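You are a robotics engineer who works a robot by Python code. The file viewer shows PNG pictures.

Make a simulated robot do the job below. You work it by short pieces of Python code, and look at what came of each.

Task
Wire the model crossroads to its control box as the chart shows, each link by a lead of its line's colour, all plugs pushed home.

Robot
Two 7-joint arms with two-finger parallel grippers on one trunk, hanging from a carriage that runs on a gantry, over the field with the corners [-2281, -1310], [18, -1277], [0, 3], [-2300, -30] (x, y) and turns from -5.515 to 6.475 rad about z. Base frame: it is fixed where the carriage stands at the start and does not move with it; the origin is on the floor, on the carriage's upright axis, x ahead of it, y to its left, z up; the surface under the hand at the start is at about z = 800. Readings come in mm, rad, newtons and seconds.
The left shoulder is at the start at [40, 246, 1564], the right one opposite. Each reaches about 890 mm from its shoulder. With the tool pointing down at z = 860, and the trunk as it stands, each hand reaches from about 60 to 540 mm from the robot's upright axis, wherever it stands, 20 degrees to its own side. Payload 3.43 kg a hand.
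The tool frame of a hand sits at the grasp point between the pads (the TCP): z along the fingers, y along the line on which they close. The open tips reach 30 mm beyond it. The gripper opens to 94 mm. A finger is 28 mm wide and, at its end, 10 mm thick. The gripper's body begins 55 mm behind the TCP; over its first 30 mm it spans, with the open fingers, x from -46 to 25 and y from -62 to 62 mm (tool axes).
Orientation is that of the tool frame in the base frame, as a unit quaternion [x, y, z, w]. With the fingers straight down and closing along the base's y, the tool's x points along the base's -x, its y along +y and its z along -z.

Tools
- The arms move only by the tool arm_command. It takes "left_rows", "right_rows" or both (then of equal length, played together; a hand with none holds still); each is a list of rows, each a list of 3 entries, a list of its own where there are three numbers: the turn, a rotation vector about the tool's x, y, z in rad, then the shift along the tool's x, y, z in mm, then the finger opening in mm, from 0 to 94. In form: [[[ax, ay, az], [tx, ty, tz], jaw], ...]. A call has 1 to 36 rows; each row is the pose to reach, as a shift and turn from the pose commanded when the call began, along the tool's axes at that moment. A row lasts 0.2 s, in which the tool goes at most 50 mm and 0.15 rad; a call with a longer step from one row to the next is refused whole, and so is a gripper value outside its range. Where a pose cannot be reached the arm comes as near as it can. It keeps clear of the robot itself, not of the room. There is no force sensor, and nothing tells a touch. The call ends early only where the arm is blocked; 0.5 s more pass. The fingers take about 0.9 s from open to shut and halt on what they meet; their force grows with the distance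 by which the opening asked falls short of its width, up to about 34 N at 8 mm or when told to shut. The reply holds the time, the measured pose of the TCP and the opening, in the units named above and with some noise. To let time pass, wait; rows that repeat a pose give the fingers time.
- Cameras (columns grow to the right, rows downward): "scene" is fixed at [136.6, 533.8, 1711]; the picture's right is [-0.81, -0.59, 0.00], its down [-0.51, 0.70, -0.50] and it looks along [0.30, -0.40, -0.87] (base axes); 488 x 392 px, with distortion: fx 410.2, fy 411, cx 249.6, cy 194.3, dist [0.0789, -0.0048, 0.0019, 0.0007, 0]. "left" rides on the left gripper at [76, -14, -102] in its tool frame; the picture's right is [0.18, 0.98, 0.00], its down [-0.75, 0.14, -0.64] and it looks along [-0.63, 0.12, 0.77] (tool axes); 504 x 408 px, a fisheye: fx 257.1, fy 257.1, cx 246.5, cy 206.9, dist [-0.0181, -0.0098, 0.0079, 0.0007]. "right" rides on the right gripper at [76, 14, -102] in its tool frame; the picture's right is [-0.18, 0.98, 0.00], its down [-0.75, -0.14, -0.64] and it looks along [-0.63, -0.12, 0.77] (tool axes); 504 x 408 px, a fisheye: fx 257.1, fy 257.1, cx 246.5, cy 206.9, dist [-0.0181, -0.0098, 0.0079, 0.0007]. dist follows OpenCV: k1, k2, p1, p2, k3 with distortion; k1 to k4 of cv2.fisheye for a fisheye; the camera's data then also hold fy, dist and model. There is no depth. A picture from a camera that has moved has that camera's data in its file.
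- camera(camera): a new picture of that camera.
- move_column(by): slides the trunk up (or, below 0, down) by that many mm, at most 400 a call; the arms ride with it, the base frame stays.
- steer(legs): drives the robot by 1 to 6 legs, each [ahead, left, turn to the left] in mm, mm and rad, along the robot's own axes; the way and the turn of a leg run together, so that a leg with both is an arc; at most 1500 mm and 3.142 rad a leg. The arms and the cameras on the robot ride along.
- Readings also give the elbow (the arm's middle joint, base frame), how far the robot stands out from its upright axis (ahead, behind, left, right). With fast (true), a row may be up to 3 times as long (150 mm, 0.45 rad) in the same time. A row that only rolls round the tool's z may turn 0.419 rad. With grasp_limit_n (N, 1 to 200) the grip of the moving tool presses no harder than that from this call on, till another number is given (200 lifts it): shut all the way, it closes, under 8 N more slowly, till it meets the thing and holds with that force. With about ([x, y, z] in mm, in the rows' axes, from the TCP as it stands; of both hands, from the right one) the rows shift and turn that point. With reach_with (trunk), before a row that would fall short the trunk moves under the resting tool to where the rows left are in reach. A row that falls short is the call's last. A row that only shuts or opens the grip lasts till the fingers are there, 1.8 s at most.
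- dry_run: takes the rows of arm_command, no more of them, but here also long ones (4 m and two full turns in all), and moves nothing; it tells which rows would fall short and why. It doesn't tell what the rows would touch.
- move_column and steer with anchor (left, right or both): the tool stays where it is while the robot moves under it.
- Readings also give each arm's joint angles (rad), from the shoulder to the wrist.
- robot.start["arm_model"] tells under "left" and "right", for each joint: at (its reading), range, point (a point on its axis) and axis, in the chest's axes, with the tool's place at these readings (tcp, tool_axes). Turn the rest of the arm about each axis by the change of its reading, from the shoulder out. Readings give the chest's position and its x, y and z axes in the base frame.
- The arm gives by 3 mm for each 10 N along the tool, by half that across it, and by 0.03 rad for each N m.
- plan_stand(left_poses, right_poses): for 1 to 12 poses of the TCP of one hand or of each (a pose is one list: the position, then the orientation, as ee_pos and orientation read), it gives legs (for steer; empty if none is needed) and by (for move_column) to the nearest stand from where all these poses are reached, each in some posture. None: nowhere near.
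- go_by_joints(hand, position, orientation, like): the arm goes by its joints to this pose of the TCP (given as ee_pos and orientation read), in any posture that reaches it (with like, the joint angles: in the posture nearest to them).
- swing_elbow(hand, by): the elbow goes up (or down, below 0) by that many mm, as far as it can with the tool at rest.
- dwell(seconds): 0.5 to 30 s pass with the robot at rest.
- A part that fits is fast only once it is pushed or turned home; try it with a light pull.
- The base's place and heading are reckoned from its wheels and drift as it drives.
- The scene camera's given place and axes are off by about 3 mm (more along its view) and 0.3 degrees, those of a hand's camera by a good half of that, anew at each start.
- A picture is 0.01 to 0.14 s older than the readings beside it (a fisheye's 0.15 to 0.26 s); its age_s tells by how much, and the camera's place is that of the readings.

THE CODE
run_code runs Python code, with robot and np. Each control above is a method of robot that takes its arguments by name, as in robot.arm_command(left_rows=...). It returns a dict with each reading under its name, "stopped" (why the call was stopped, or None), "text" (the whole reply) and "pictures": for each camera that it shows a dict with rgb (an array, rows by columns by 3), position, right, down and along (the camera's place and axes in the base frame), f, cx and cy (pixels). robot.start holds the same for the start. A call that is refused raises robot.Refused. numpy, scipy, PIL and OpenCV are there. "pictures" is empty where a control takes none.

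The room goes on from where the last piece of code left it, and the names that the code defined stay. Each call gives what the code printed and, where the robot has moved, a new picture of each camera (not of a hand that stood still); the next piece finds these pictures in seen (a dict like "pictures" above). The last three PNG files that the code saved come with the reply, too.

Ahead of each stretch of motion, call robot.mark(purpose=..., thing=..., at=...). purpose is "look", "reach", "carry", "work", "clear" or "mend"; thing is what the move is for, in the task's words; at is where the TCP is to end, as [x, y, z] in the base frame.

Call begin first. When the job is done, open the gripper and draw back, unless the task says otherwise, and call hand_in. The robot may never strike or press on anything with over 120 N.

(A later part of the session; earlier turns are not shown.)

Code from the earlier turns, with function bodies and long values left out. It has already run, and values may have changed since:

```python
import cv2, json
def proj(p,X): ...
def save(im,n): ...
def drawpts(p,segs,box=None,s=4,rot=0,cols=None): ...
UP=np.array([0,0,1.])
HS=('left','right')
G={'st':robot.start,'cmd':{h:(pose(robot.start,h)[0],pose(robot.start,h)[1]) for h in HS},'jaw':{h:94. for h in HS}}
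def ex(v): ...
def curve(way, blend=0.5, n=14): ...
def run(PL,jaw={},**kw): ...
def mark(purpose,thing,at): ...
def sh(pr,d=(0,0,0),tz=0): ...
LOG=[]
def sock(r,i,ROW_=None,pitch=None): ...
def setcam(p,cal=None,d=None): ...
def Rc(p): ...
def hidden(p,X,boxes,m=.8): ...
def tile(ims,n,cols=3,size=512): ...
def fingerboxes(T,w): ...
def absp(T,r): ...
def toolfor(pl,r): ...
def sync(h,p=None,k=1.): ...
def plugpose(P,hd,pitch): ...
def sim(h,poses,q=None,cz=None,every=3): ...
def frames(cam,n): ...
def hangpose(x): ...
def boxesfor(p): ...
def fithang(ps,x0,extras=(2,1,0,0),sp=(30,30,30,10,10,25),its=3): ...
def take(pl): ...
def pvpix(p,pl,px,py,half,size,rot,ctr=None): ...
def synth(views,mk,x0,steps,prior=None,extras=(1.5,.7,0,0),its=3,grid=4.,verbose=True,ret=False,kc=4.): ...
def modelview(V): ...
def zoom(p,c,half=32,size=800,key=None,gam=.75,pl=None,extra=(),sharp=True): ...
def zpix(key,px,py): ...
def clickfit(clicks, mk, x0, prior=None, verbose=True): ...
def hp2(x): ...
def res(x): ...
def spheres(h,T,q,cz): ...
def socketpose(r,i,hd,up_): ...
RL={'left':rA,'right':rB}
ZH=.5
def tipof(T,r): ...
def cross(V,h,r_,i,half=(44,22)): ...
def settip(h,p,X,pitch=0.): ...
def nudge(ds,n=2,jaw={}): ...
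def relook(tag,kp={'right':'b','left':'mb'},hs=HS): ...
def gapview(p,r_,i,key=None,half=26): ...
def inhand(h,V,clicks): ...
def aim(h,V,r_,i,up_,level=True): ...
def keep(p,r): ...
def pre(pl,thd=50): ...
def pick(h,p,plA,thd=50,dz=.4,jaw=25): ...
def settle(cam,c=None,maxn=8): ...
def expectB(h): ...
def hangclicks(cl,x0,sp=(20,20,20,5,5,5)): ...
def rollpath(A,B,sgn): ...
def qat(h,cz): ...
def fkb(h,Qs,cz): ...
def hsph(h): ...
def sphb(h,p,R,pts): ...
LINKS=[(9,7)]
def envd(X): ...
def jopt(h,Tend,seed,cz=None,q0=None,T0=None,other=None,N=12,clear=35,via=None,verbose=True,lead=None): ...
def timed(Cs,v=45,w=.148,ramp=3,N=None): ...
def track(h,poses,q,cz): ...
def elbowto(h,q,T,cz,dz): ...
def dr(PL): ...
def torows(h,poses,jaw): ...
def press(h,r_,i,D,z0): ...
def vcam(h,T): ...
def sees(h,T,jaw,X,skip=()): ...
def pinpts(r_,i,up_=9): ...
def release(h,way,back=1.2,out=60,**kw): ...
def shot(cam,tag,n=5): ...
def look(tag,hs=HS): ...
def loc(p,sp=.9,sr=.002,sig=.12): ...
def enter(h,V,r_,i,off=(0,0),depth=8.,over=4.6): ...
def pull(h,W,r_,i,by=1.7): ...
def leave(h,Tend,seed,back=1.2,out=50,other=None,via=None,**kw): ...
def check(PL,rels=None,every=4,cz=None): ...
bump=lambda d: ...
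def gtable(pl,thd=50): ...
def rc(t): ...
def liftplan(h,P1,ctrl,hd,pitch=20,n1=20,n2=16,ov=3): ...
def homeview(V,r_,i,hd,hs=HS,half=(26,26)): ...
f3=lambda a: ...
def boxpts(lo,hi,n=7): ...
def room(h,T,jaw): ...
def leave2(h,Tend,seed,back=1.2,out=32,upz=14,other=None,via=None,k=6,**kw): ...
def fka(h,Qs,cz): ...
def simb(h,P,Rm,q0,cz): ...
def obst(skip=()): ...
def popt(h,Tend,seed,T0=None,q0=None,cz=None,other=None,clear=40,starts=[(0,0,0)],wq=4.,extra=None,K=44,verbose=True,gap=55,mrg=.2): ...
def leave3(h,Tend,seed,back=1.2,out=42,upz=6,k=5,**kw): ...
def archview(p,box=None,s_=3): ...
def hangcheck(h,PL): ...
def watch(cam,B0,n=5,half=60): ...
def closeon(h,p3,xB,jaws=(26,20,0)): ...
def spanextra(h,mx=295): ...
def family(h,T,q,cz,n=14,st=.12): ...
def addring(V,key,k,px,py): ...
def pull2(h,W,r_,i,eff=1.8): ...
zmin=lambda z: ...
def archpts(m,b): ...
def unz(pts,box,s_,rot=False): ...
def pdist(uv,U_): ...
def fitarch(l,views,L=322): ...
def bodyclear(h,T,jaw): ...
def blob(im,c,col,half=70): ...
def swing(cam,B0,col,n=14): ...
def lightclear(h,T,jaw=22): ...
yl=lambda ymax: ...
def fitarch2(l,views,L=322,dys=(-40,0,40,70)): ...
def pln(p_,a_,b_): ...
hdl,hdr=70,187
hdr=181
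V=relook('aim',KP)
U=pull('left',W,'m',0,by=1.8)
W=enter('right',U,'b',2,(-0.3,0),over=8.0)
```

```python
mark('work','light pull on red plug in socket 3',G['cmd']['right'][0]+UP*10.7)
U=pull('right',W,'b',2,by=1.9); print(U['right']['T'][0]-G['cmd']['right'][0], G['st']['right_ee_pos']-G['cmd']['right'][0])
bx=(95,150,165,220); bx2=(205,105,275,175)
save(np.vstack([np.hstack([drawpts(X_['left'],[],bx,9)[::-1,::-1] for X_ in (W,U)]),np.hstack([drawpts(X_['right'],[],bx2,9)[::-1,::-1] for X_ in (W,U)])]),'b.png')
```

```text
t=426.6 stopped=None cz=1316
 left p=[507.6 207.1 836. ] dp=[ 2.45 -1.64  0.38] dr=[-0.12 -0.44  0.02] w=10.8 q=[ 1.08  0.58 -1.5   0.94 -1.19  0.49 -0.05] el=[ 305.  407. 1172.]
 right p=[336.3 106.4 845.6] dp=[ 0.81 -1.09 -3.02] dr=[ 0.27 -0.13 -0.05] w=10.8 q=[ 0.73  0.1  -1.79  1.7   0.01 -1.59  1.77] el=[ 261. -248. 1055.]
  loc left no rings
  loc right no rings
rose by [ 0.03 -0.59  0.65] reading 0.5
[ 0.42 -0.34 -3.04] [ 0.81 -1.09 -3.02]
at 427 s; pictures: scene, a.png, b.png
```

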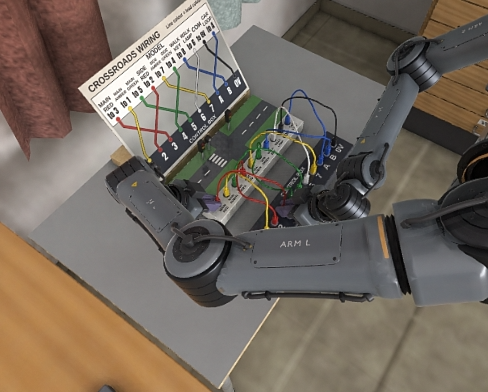

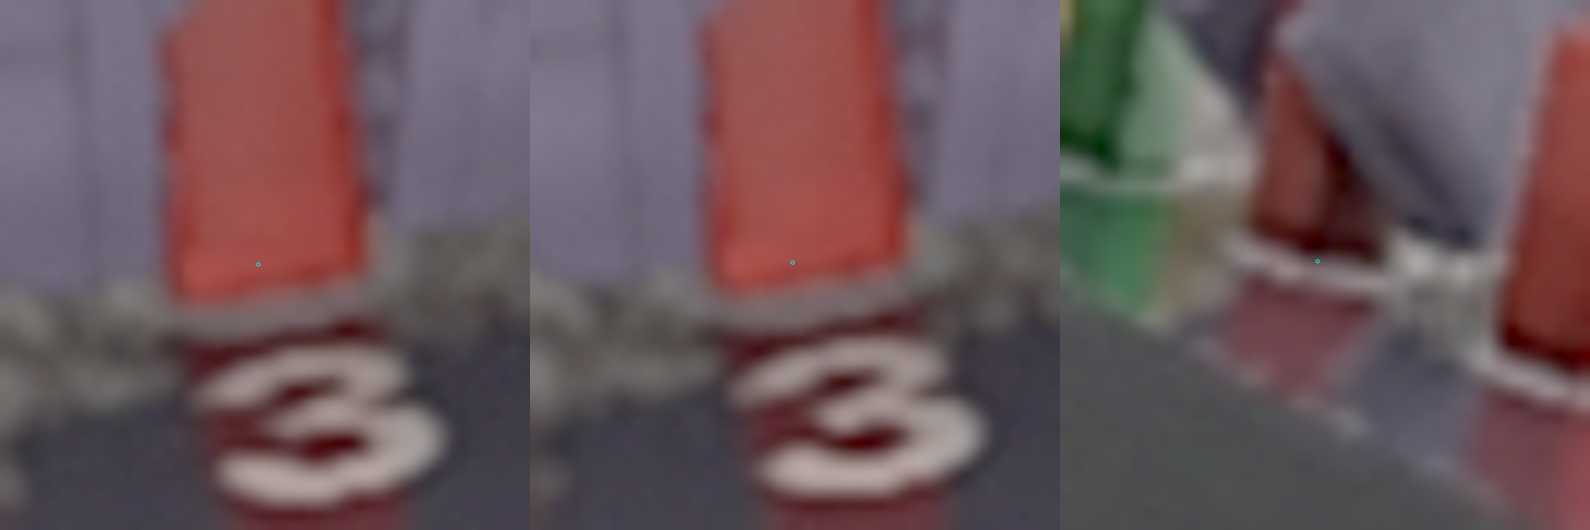

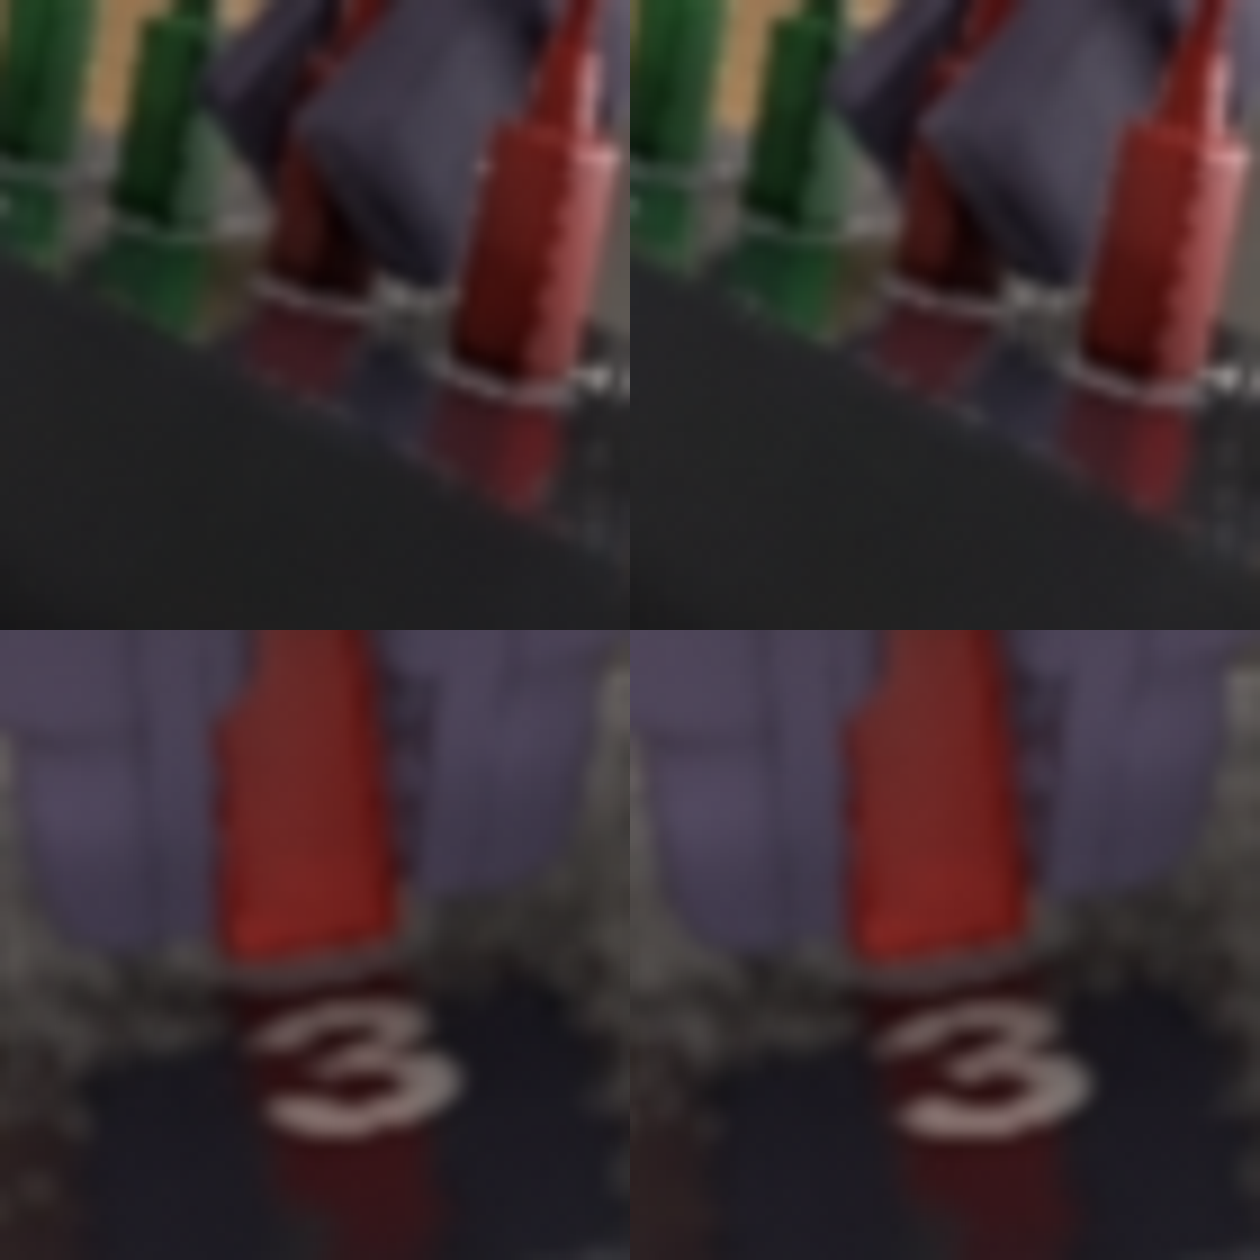

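```python
LINKS.append((0,2)); cz=G['st']['chest position'][2]
cl_,cr_=G['cmd']['left'],G['cmd']['right']
cr0=sh(cr_,(0,0,-1.3)); cr1=sh(cr0,(0,0,6),-45)
Rr=ex(np.array([0,np.radians(10),0]))@cr_[1]; print(Rr[:,2])
Wr=(np.array([235,45,915.]),Rr)
Cr=curve([cr0,cr1,Wr],.4)
c0=sh(cl_,(0,0,-1.4)); c1=sh(c0,(0,0,6),-45); Wl=(np.array([545,395,930.]),ex(np.array([0,0,np.radians(-12)]))@cl_[1])
Cl=curve([c0,c1,Wl],.4)
PL=timed({'left':Cl,'right':Cr},v=35,w=.1); PL={'left':[c0,c0]+PL['left'],'right':[cr0,cr0]+PL['right']}
check(PL,every=2); print(dr(PL)); print([min(bodyclear('right',T,21).values()) for T in PL['right']]); print([min(bodyclear('left',T,21).values()) for T in PL['left']])
pc=vcam('right',Wr); X=np.array([sock(r_,i) for r_ in 'bm' for i in range(10)]); print(proj(pc,X).round().tolist(),hidden(pc,X,fingerboxes(Wr,70),1.5).astype(int))
```

```text
[ 0.5   0.01 -0.87]
0  | [505. 209. 834.] [ 1.1  0.6 -1.5  0.9 -1.2  0.5 -0.1] | [335. 107. 847.] [ 0.7  0.1 -1.8  1.7  0.  -1.6  1.8]
2  | [506. 211. 838.] [ 1.1  0.6 -1.5  0.9 -1.2  0.5 -0.1] | [334. 107. 850.] [ 0.7  0.1 -1.8  1.7  0.  -1.6  1.8]
4  | [516. 242. 872.] [ 1.2  0.6 -1.5  0.9 -1.3  0.6 -0.1] | [314. 106. 877.] [ 0.7  0.1 -1.8  1.8  0.  -1.7  1.8]
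6  | [526. 296. 895.] [ 1.3  0.5 -1.8  0.7 -1.4  0.8 -0.4] | [285.  88. 896.] [ 0.7  0.2 -1.7  1.9  0.  -1.8  1.7]
8  | [536. 350. 914.] [ 1.4  0.4 -2.4  0.5 -1.2  1.3 -0.4] | [258.  65. 906.] [ 0.6  0.2 -1.7  2.1  0.  -1.8  1.7]
10  | [544. 391. 929.] [ 1.5  0.4 -2.6  0.5 -0.9  1.5 -0.2] | [237.  47. 914.] [ 0.6  0.3 -1.7  2.1  0.  -1.9  1.7]
11  | [545. 395. 930.] [ 1.5  0.5 -2.6  0.5 -0.8  1.5 -0.2] | [235.  45. 915.] [ 0.6  0.3 -1.7  2.2  0.  -1.9  1.7]
left err 55 margin 0.00 clear [-20 -20 -16  -1  21  47  74  90  99 108 123 126]
right err 0 margin 0.14 clear [-17 -17 -15 -10   2  19  32  42  54  68  76  78]
rows 12 gap 136
left hand would fall short: row 11, 12 (row 11: joint 3 at its end (1 is at the shoulder); short by 12.0 mm and 0.017 rad; another posture of the arm reaches the last pose; with reach_with the robot looks for a place from which the rows are in reach)
[8, 8, 9, 10, 13, 25, 40, 54, 69, 82, 91, 93]
[9, 9, 11, 14, 33, 60, 85, 112, 139, 166, 182, 186]
[[369.0, 131.0], [340.0, 134.0], [309.0, 138.0], [276.0, 142.0], [243.0, 147.0], [212.0, 153.0], [181.0, 159.0], [154.0, 165.0], [129.0, 171.0], [107.0, 177.0], [344.0, 179.0], [323.0, 182.0], [302.0, 185.0], [280.0, 188.0], [258.0, 191.0], [236.0, 194.0], [215.0, 198.0], [195.0, 201.0], [175.0, 204.0], [157.0, 207.0]] [0 0 1 0 0 0 1 0 0 0 1 1 0 0 0 0 0 0 1 1]
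at 427 s; pictures: scene
```

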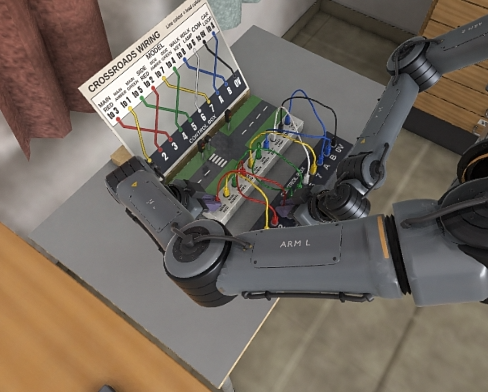

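```python
Wr=(np.array([235,70,935.]),ex(np.array([0,0,np.radians(14)]))@ex(np.array([0,np.radians(14),0]))@cr_[1])
Cr=curve([cr0,cr1,Wr],.4)
Wl=(np.array([490,355,945.]),ex(np.array([0,0,np.radians(5)]))@cl_[1]); Cl=curve([c0,c1,Wl],.4)
PL=timed({'left':Cl,'right':Cr},v=32,w=.1); PL={'left':[c0,c0]+PL['left'],'right':[cr0,cr0]+PL['right']}
check(PL,every=2); t1=dr(PL); print(t1); print([min(bodyclear('right',T,21).values()) for T in PL['right']]); print([min(bodyclear('left',T,21).values()) for T in PL['left']])
```

```text
0  | [505. 209. 834.] [ 1.1  0.6 -1.5  0.9 -1.2  0.5 -0.1] | [335. 107. 847.] [ 0.7  0.1 -1.8  1.7  0.  -1.6  1.8]
2  | [506. 211. 837.] [ 1.1  0.6 -1.5  0.9 -1.2  0.5 -0.1] | [333. 107. 851.] [ 0.7  0.1 -1.8  1.7  0.  -1.6  1.8]
4  | [512. 239. 873.] [ 1.1  0.7 -1.5  1.  -1.3  0.5 -0.1] | [306. 105. 885.] [ 0.7  0.1 -1.8  1.9 -0.  -1.7  1.7]
6  | [504. 288. 905.] [ 1.2  0.8 -1.5  1.1 -1.3  0.5 -0.1] | [275.  90. 909.] [ 0.6  0.2 -1.7  2.  -0.  -1.8  1.6]
8  | [494. 337. 934.] [ 1.2  0.9 -1.5  1.1 -1.4  0.6 -0.1] | [246.  76. 928.] [ 0.5  0.2 -1.5  2.1 -0.  -1.8  1.4]
10  | [490. 355. 945.] [ 1.2  0.9 -1.5  1.1 -1.4  0.6 -0.1] | [235.  70. 935.] [ 0.4  0.3 -1.5  2.2 -0.  -1.8  1.3]
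left err 0 margin 0.06 clear [-20 -20 -17  -2  20  47  71  97 119 128 130]
right err 0 margin 0.20 clear [-17 -17 -16  -4  11  29  45  63  81  92  94]
rows 11 gap 136
every row is in reach
[8, 8, 9, 12, 19, 36, 51, 69, 85, 93, 95]
[9, 9, 11, 13, 29, 52, 74, 100, 124, 140, 143]
at 427 s; pictures: scene
```

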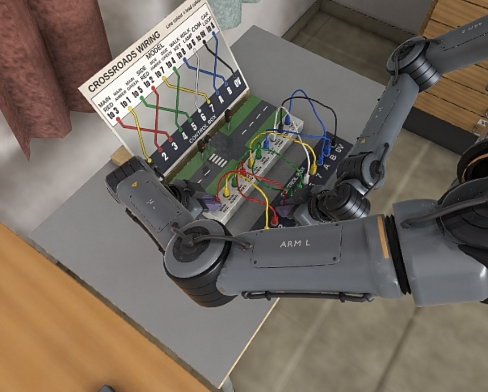

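```python
best=None
for ang in (-14,14):
    Rt=Wl[1]@ex(np.array([0,np.radians(ang),0])); 
    if best is None or Rt[2,2]<best[2,2]: best=Rt
Wl=(Wl[0]+[0,0,5],best); Cl=curve([c0,c1,Wl],.4)
PL=timed({'left':Cl,'right':Cr},v=32,w=.1); PL={'left':[c0,c0]+PL['left'],'right':[cr0,cr0]+PL['right']}
check(PL,every=20); t1=dr(PL); print(t1); n=len(PL['left'])
assert t1.startswith('every row is in reach')
mark('clear','red lead, wiring finished',Wl[0])
jw=[21]*6+list(np.linspace(30,70,n-6))
run(PL,{'left':jw,'right':jw})
s=setcam(shot('scene','final')); fl=setcam(shot('left','final')); fr_=setcam(shot('right','final'))
save(drawpts(s,[],(170,80,370,270),7),'a.png'); save(cv2.resize(fr_['rgb'][::-1,::-1],None,fx=3,fy=3,interpolation=cv2.INTER_CUBIC),'b.png'); save(cv2.resize(fl['rgb'][::-1,::-1],None,fx=3,fy=3,interpolation=cv2.INTER_CUBIC),'c.png')
```

```text
0  | [505. 209. 834.] [ 1.1  0.6 -1.5  0.9 -1.2  0.5 -0.1] | [335. 107. 847.] [ 0.7  0.1 -1.8  1.7  0.  -1.6  1.8]
11  | [490. 355. 950.] [ 1.2  1.  -1.4  1.3 -1.4  0.3  0.1] | [235.  70. 935.] [ 0.4  0.3 -1.5  2.2 -0.  -1.8  1.3]
left err 0 margin 0.10 clear [-20 -20 -17  -3  18  42  63  85 107 123 130 132]
right err 0 margin 0.20 clear [-17 -17 -15  -7   6  23  37  52  67  82  92  94]
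rows 12 gap 136
every row is in reach
t=429.5 stopped=None cz=1316
 left p=[491.  354.5 948.9] dp=[ 1.  -0.5 -1.1] dr=[-0.2  -0.11  0.  ] w=70.3 q=[ 1.34  1.   -1.6   1.36 -1.28  0.38  0.1 ] el=[ 243.  514. 1268.]
 right p=[235.5  67.8 933.9] dp=[ 0.5 -2.2 -1.1] dr=[ 0.29 -0.33 -0.24] w=70.2 q=[ 0.41  0.26 -1.51  2.18 -0.02 -1.8   1.3 ] el=[ 176. -303. 1012.]
at 429 s; pictures: scene, right, left, a.png, b.png, c.png
```

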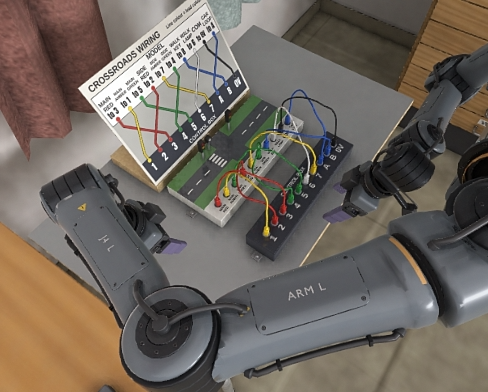

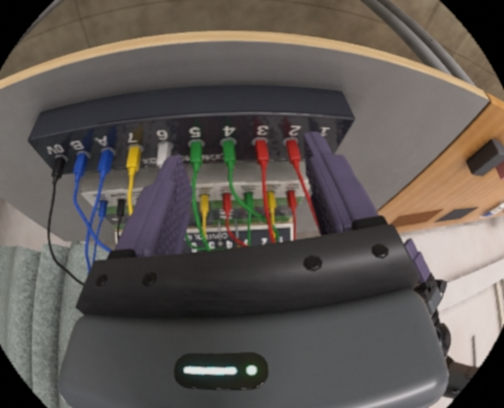

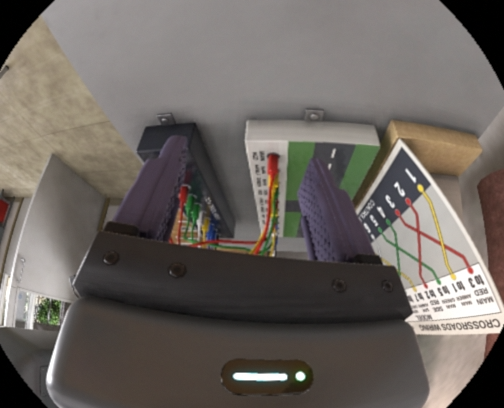

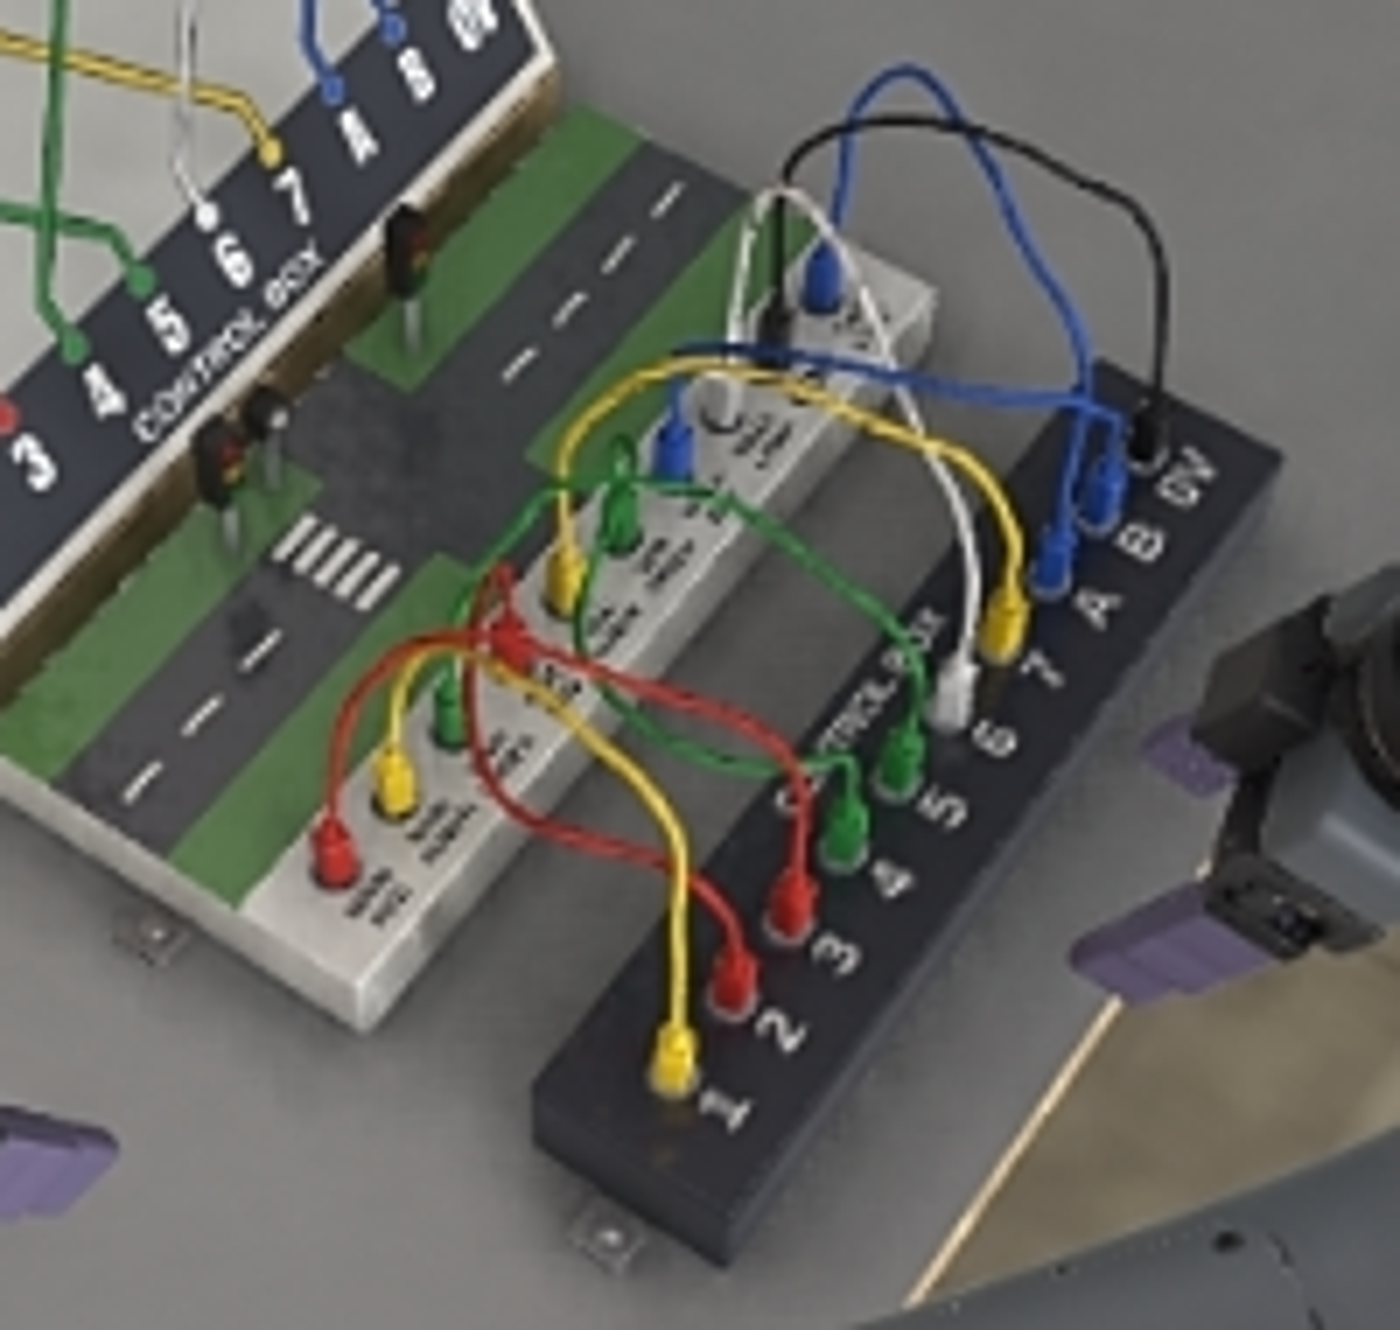

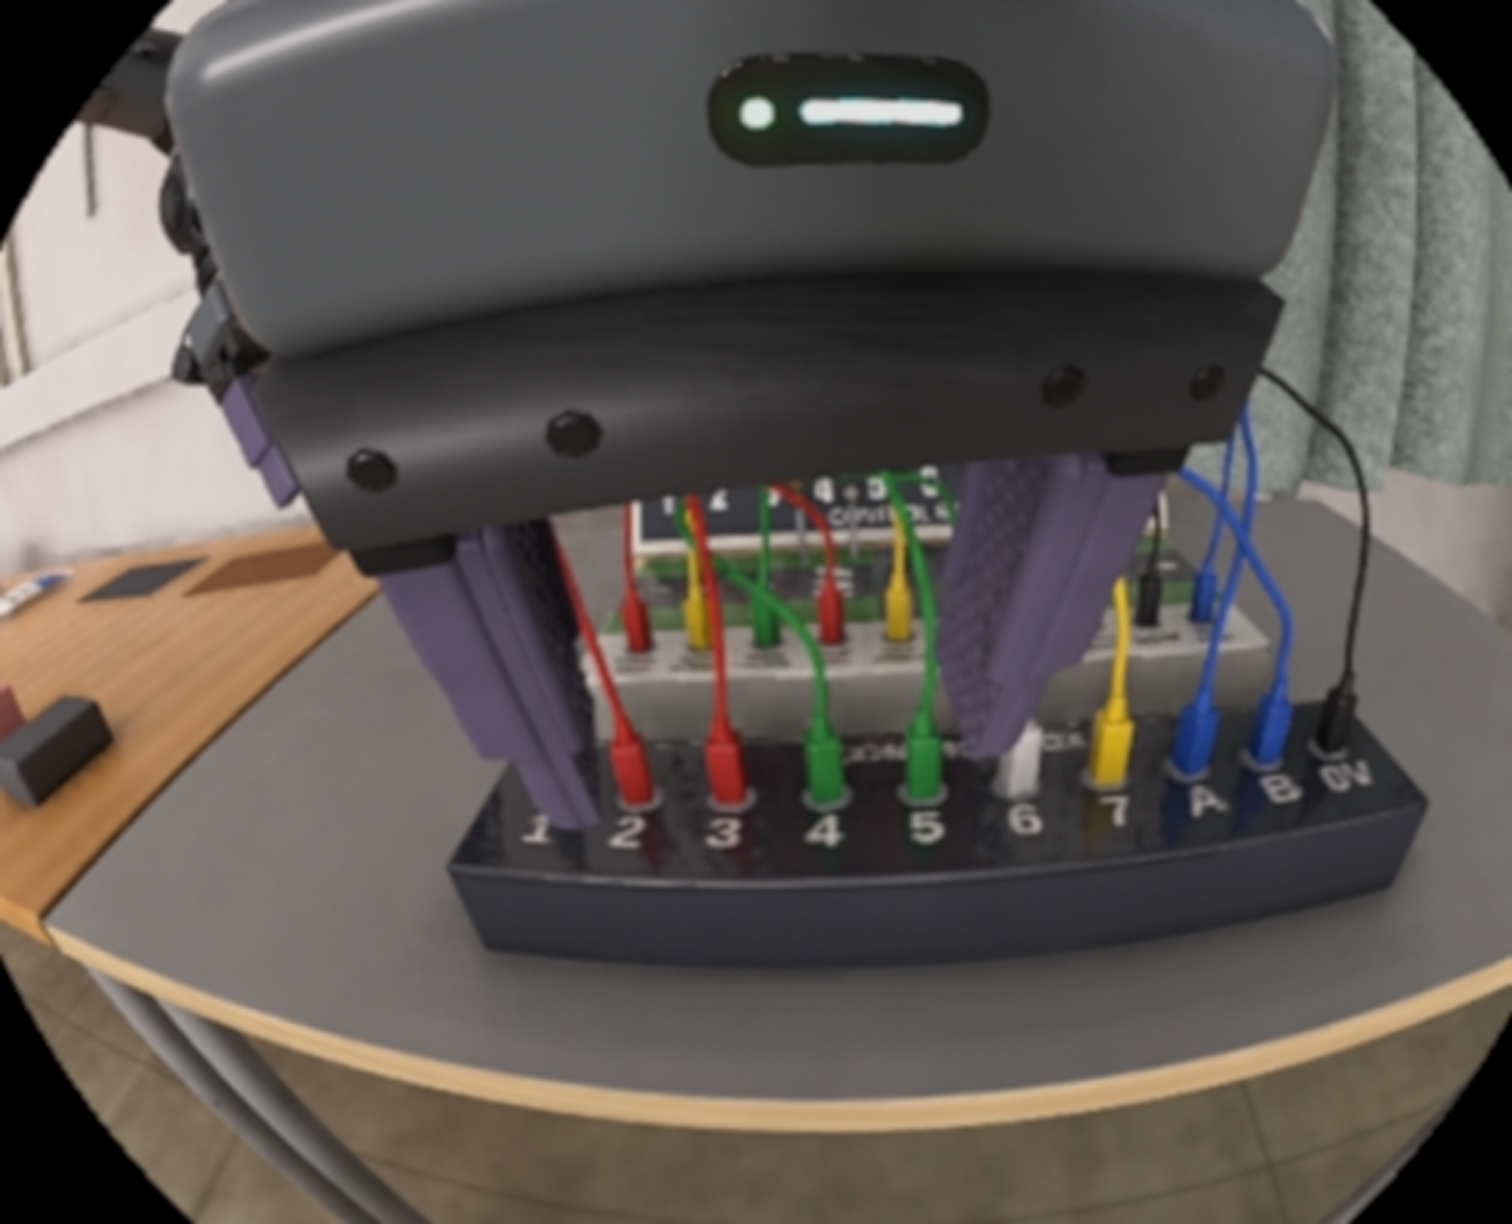

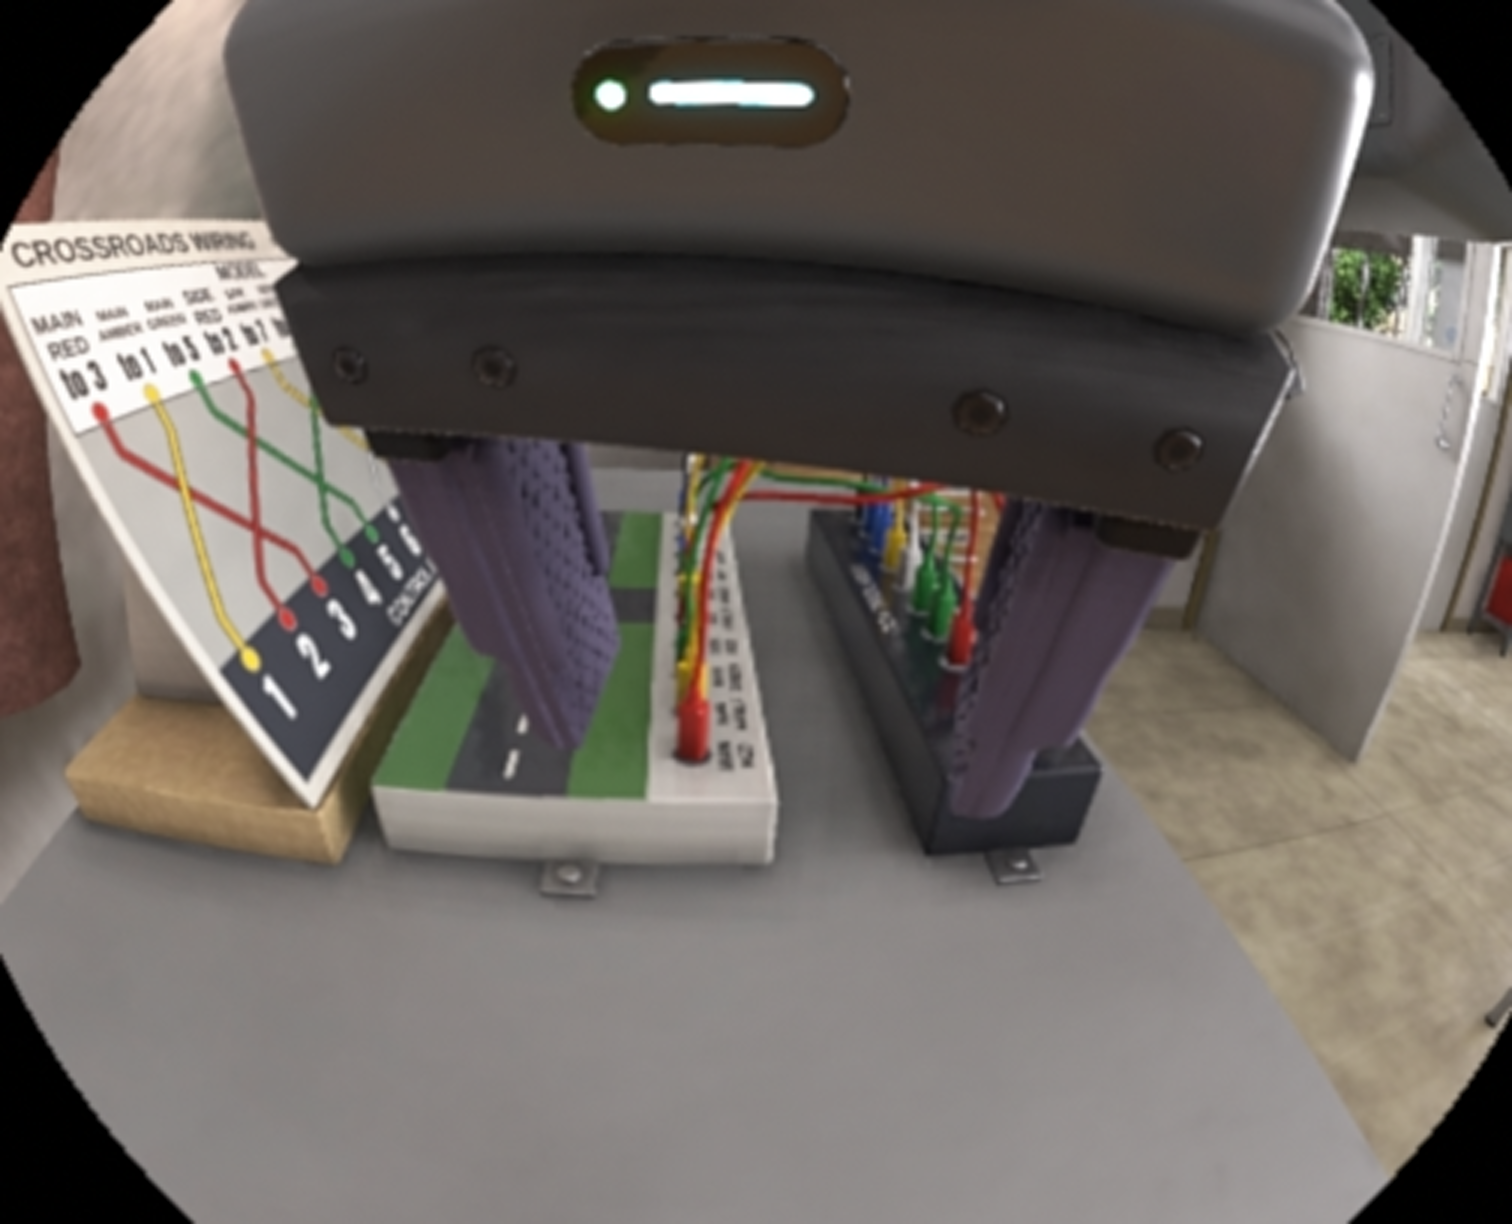

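```python
cand=[q_ for q_ in LOG if q_['cam'] in HS and q_['tag'] in ('final','hover','aim','pull','press')]
recent=cand[-26:]
def seat(k):
    best=None; S_=sock(*k)+UP*ZH
    for age,q_ in enumerate(recent[::-1]):
        X=np.array([S_+[0,dy,dz_] for dy in (-7,7) for dz_ in (0,12)]); uv=proj(q_,X)
        if hidden(q_,X,fingerboxes(q_['T'],q_['w']),2.5).any() or q_['cam']!='right' or (np.hypot(uv[:,0]-252,uv[:,1]-204)>255).any() or uv[:,0].min()<6: continue
        d=np.linalg.norm(q_['position']-S_); sc_=d+(0 if q_['tag']=='final' else 70)+age*.5
        if k in (('m',0),('b',2)) and q_['tag']!='final': continue
        if k in (('m',1),('b',0)) and age>15: continue
        if best is None or sc_<best[0]: best=(sc_,q_,d)
    _,q_,d=best; im=zoom(q_,proj(q_,S_+UP*11)[0],int(round(24*257/d)),320,gam=.7).copy(); cv2.putText(im,'%s%d %s'%(k[0],k[1],q_['tag']),(5,22),0,.7,(255,255,0),2); return im
tile([seat((r_,i)) for r_ in 'mb' for i in range(10)],'a.png',5,320)
s0=robot.start['pictures']['scene']['rgb']; save(cv2.resize(np.hstack([s0,s['rgb']]),None,fx=1.7,fy=1.7,interpolation=cv2.INTER_CUBIC),'b.png')
```

```text
at 429 s; pictures: a.png, b.png
```

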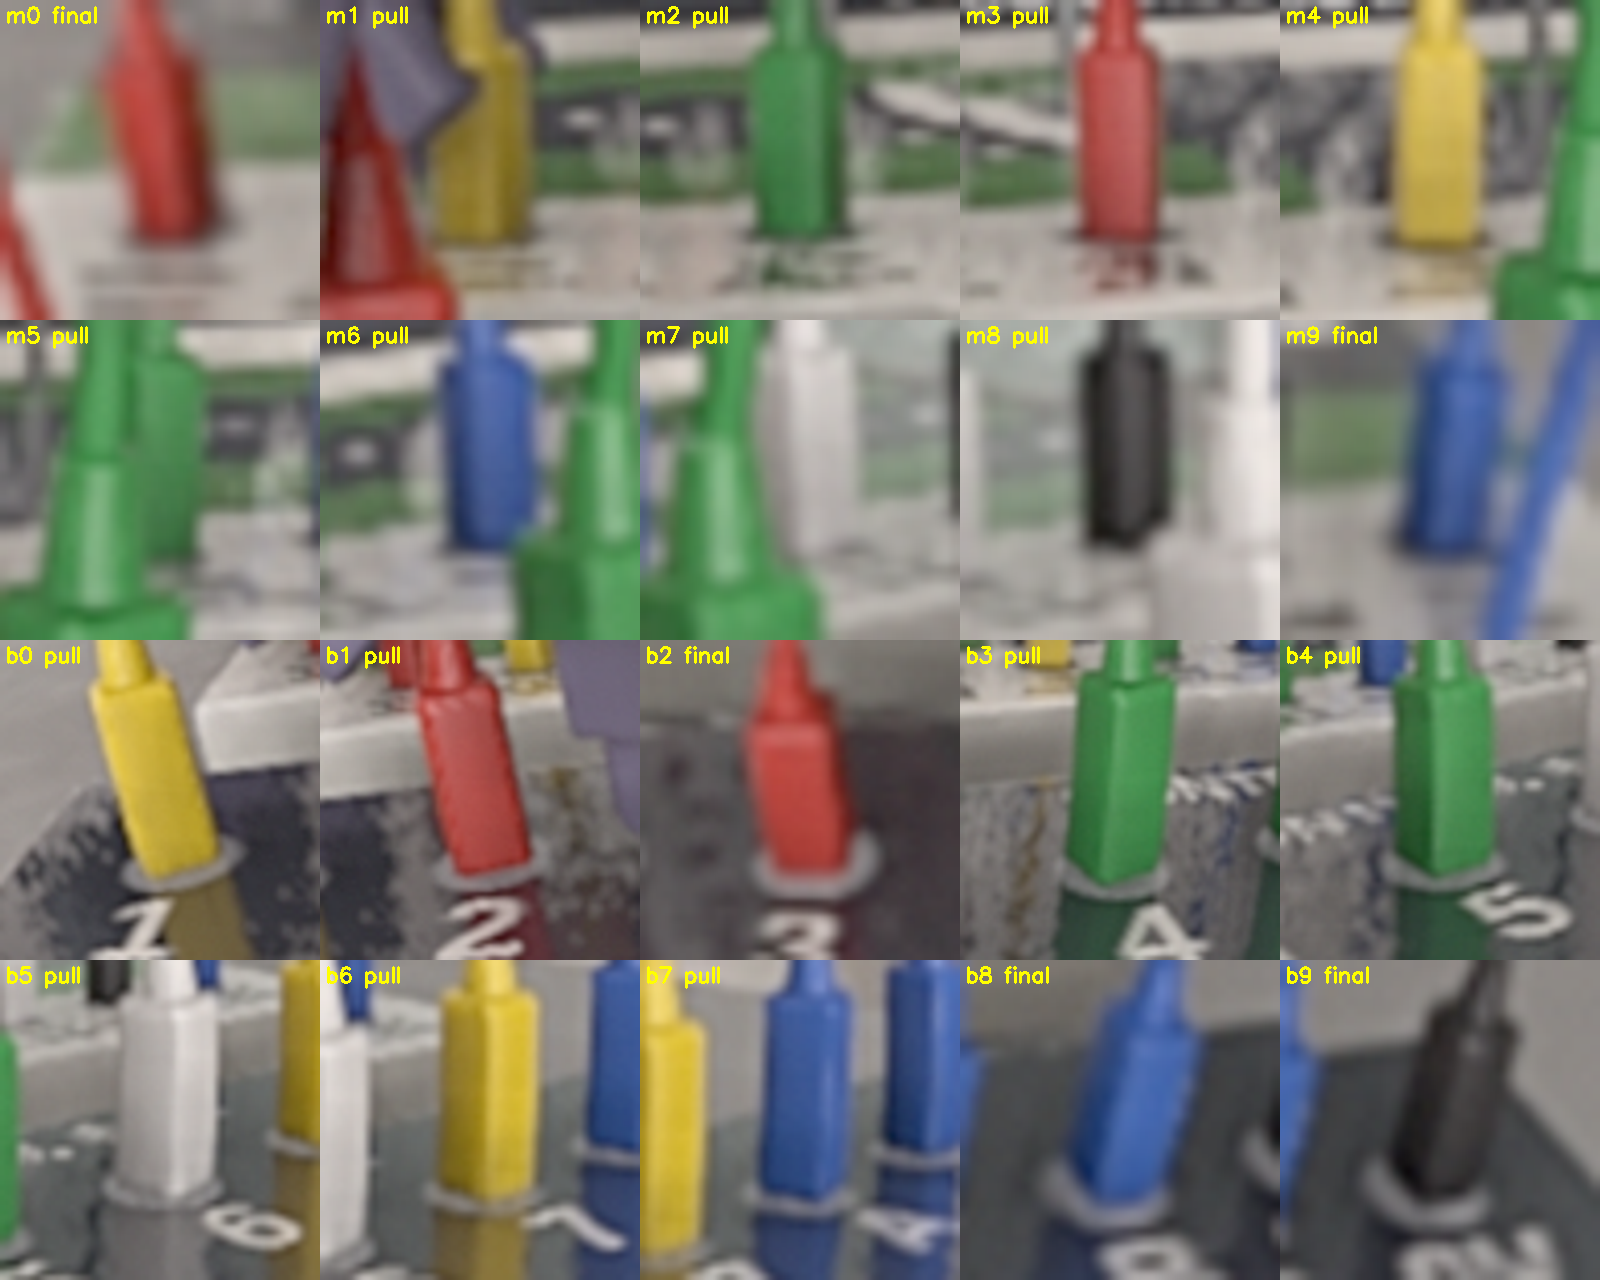

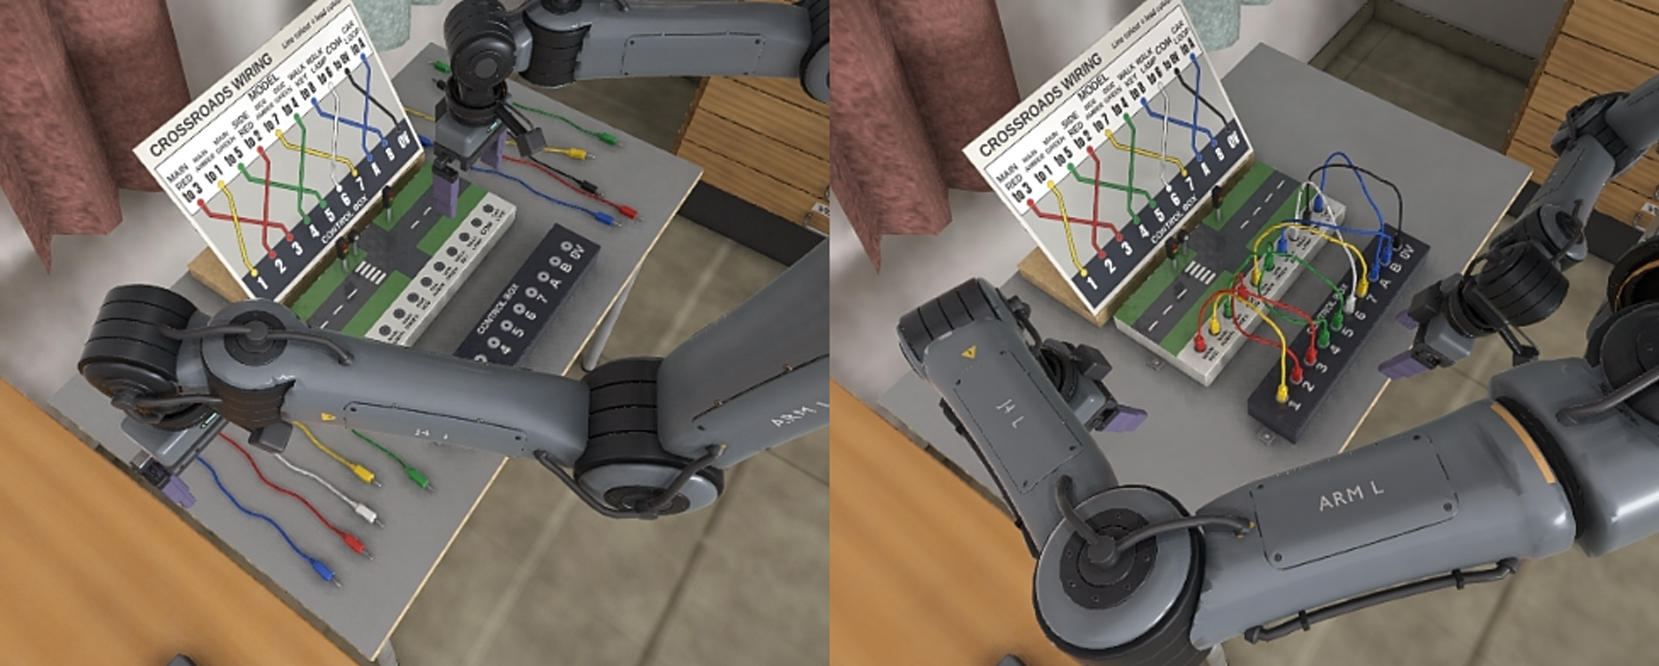

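Request:
hand_in()

```text
Handed in.
```

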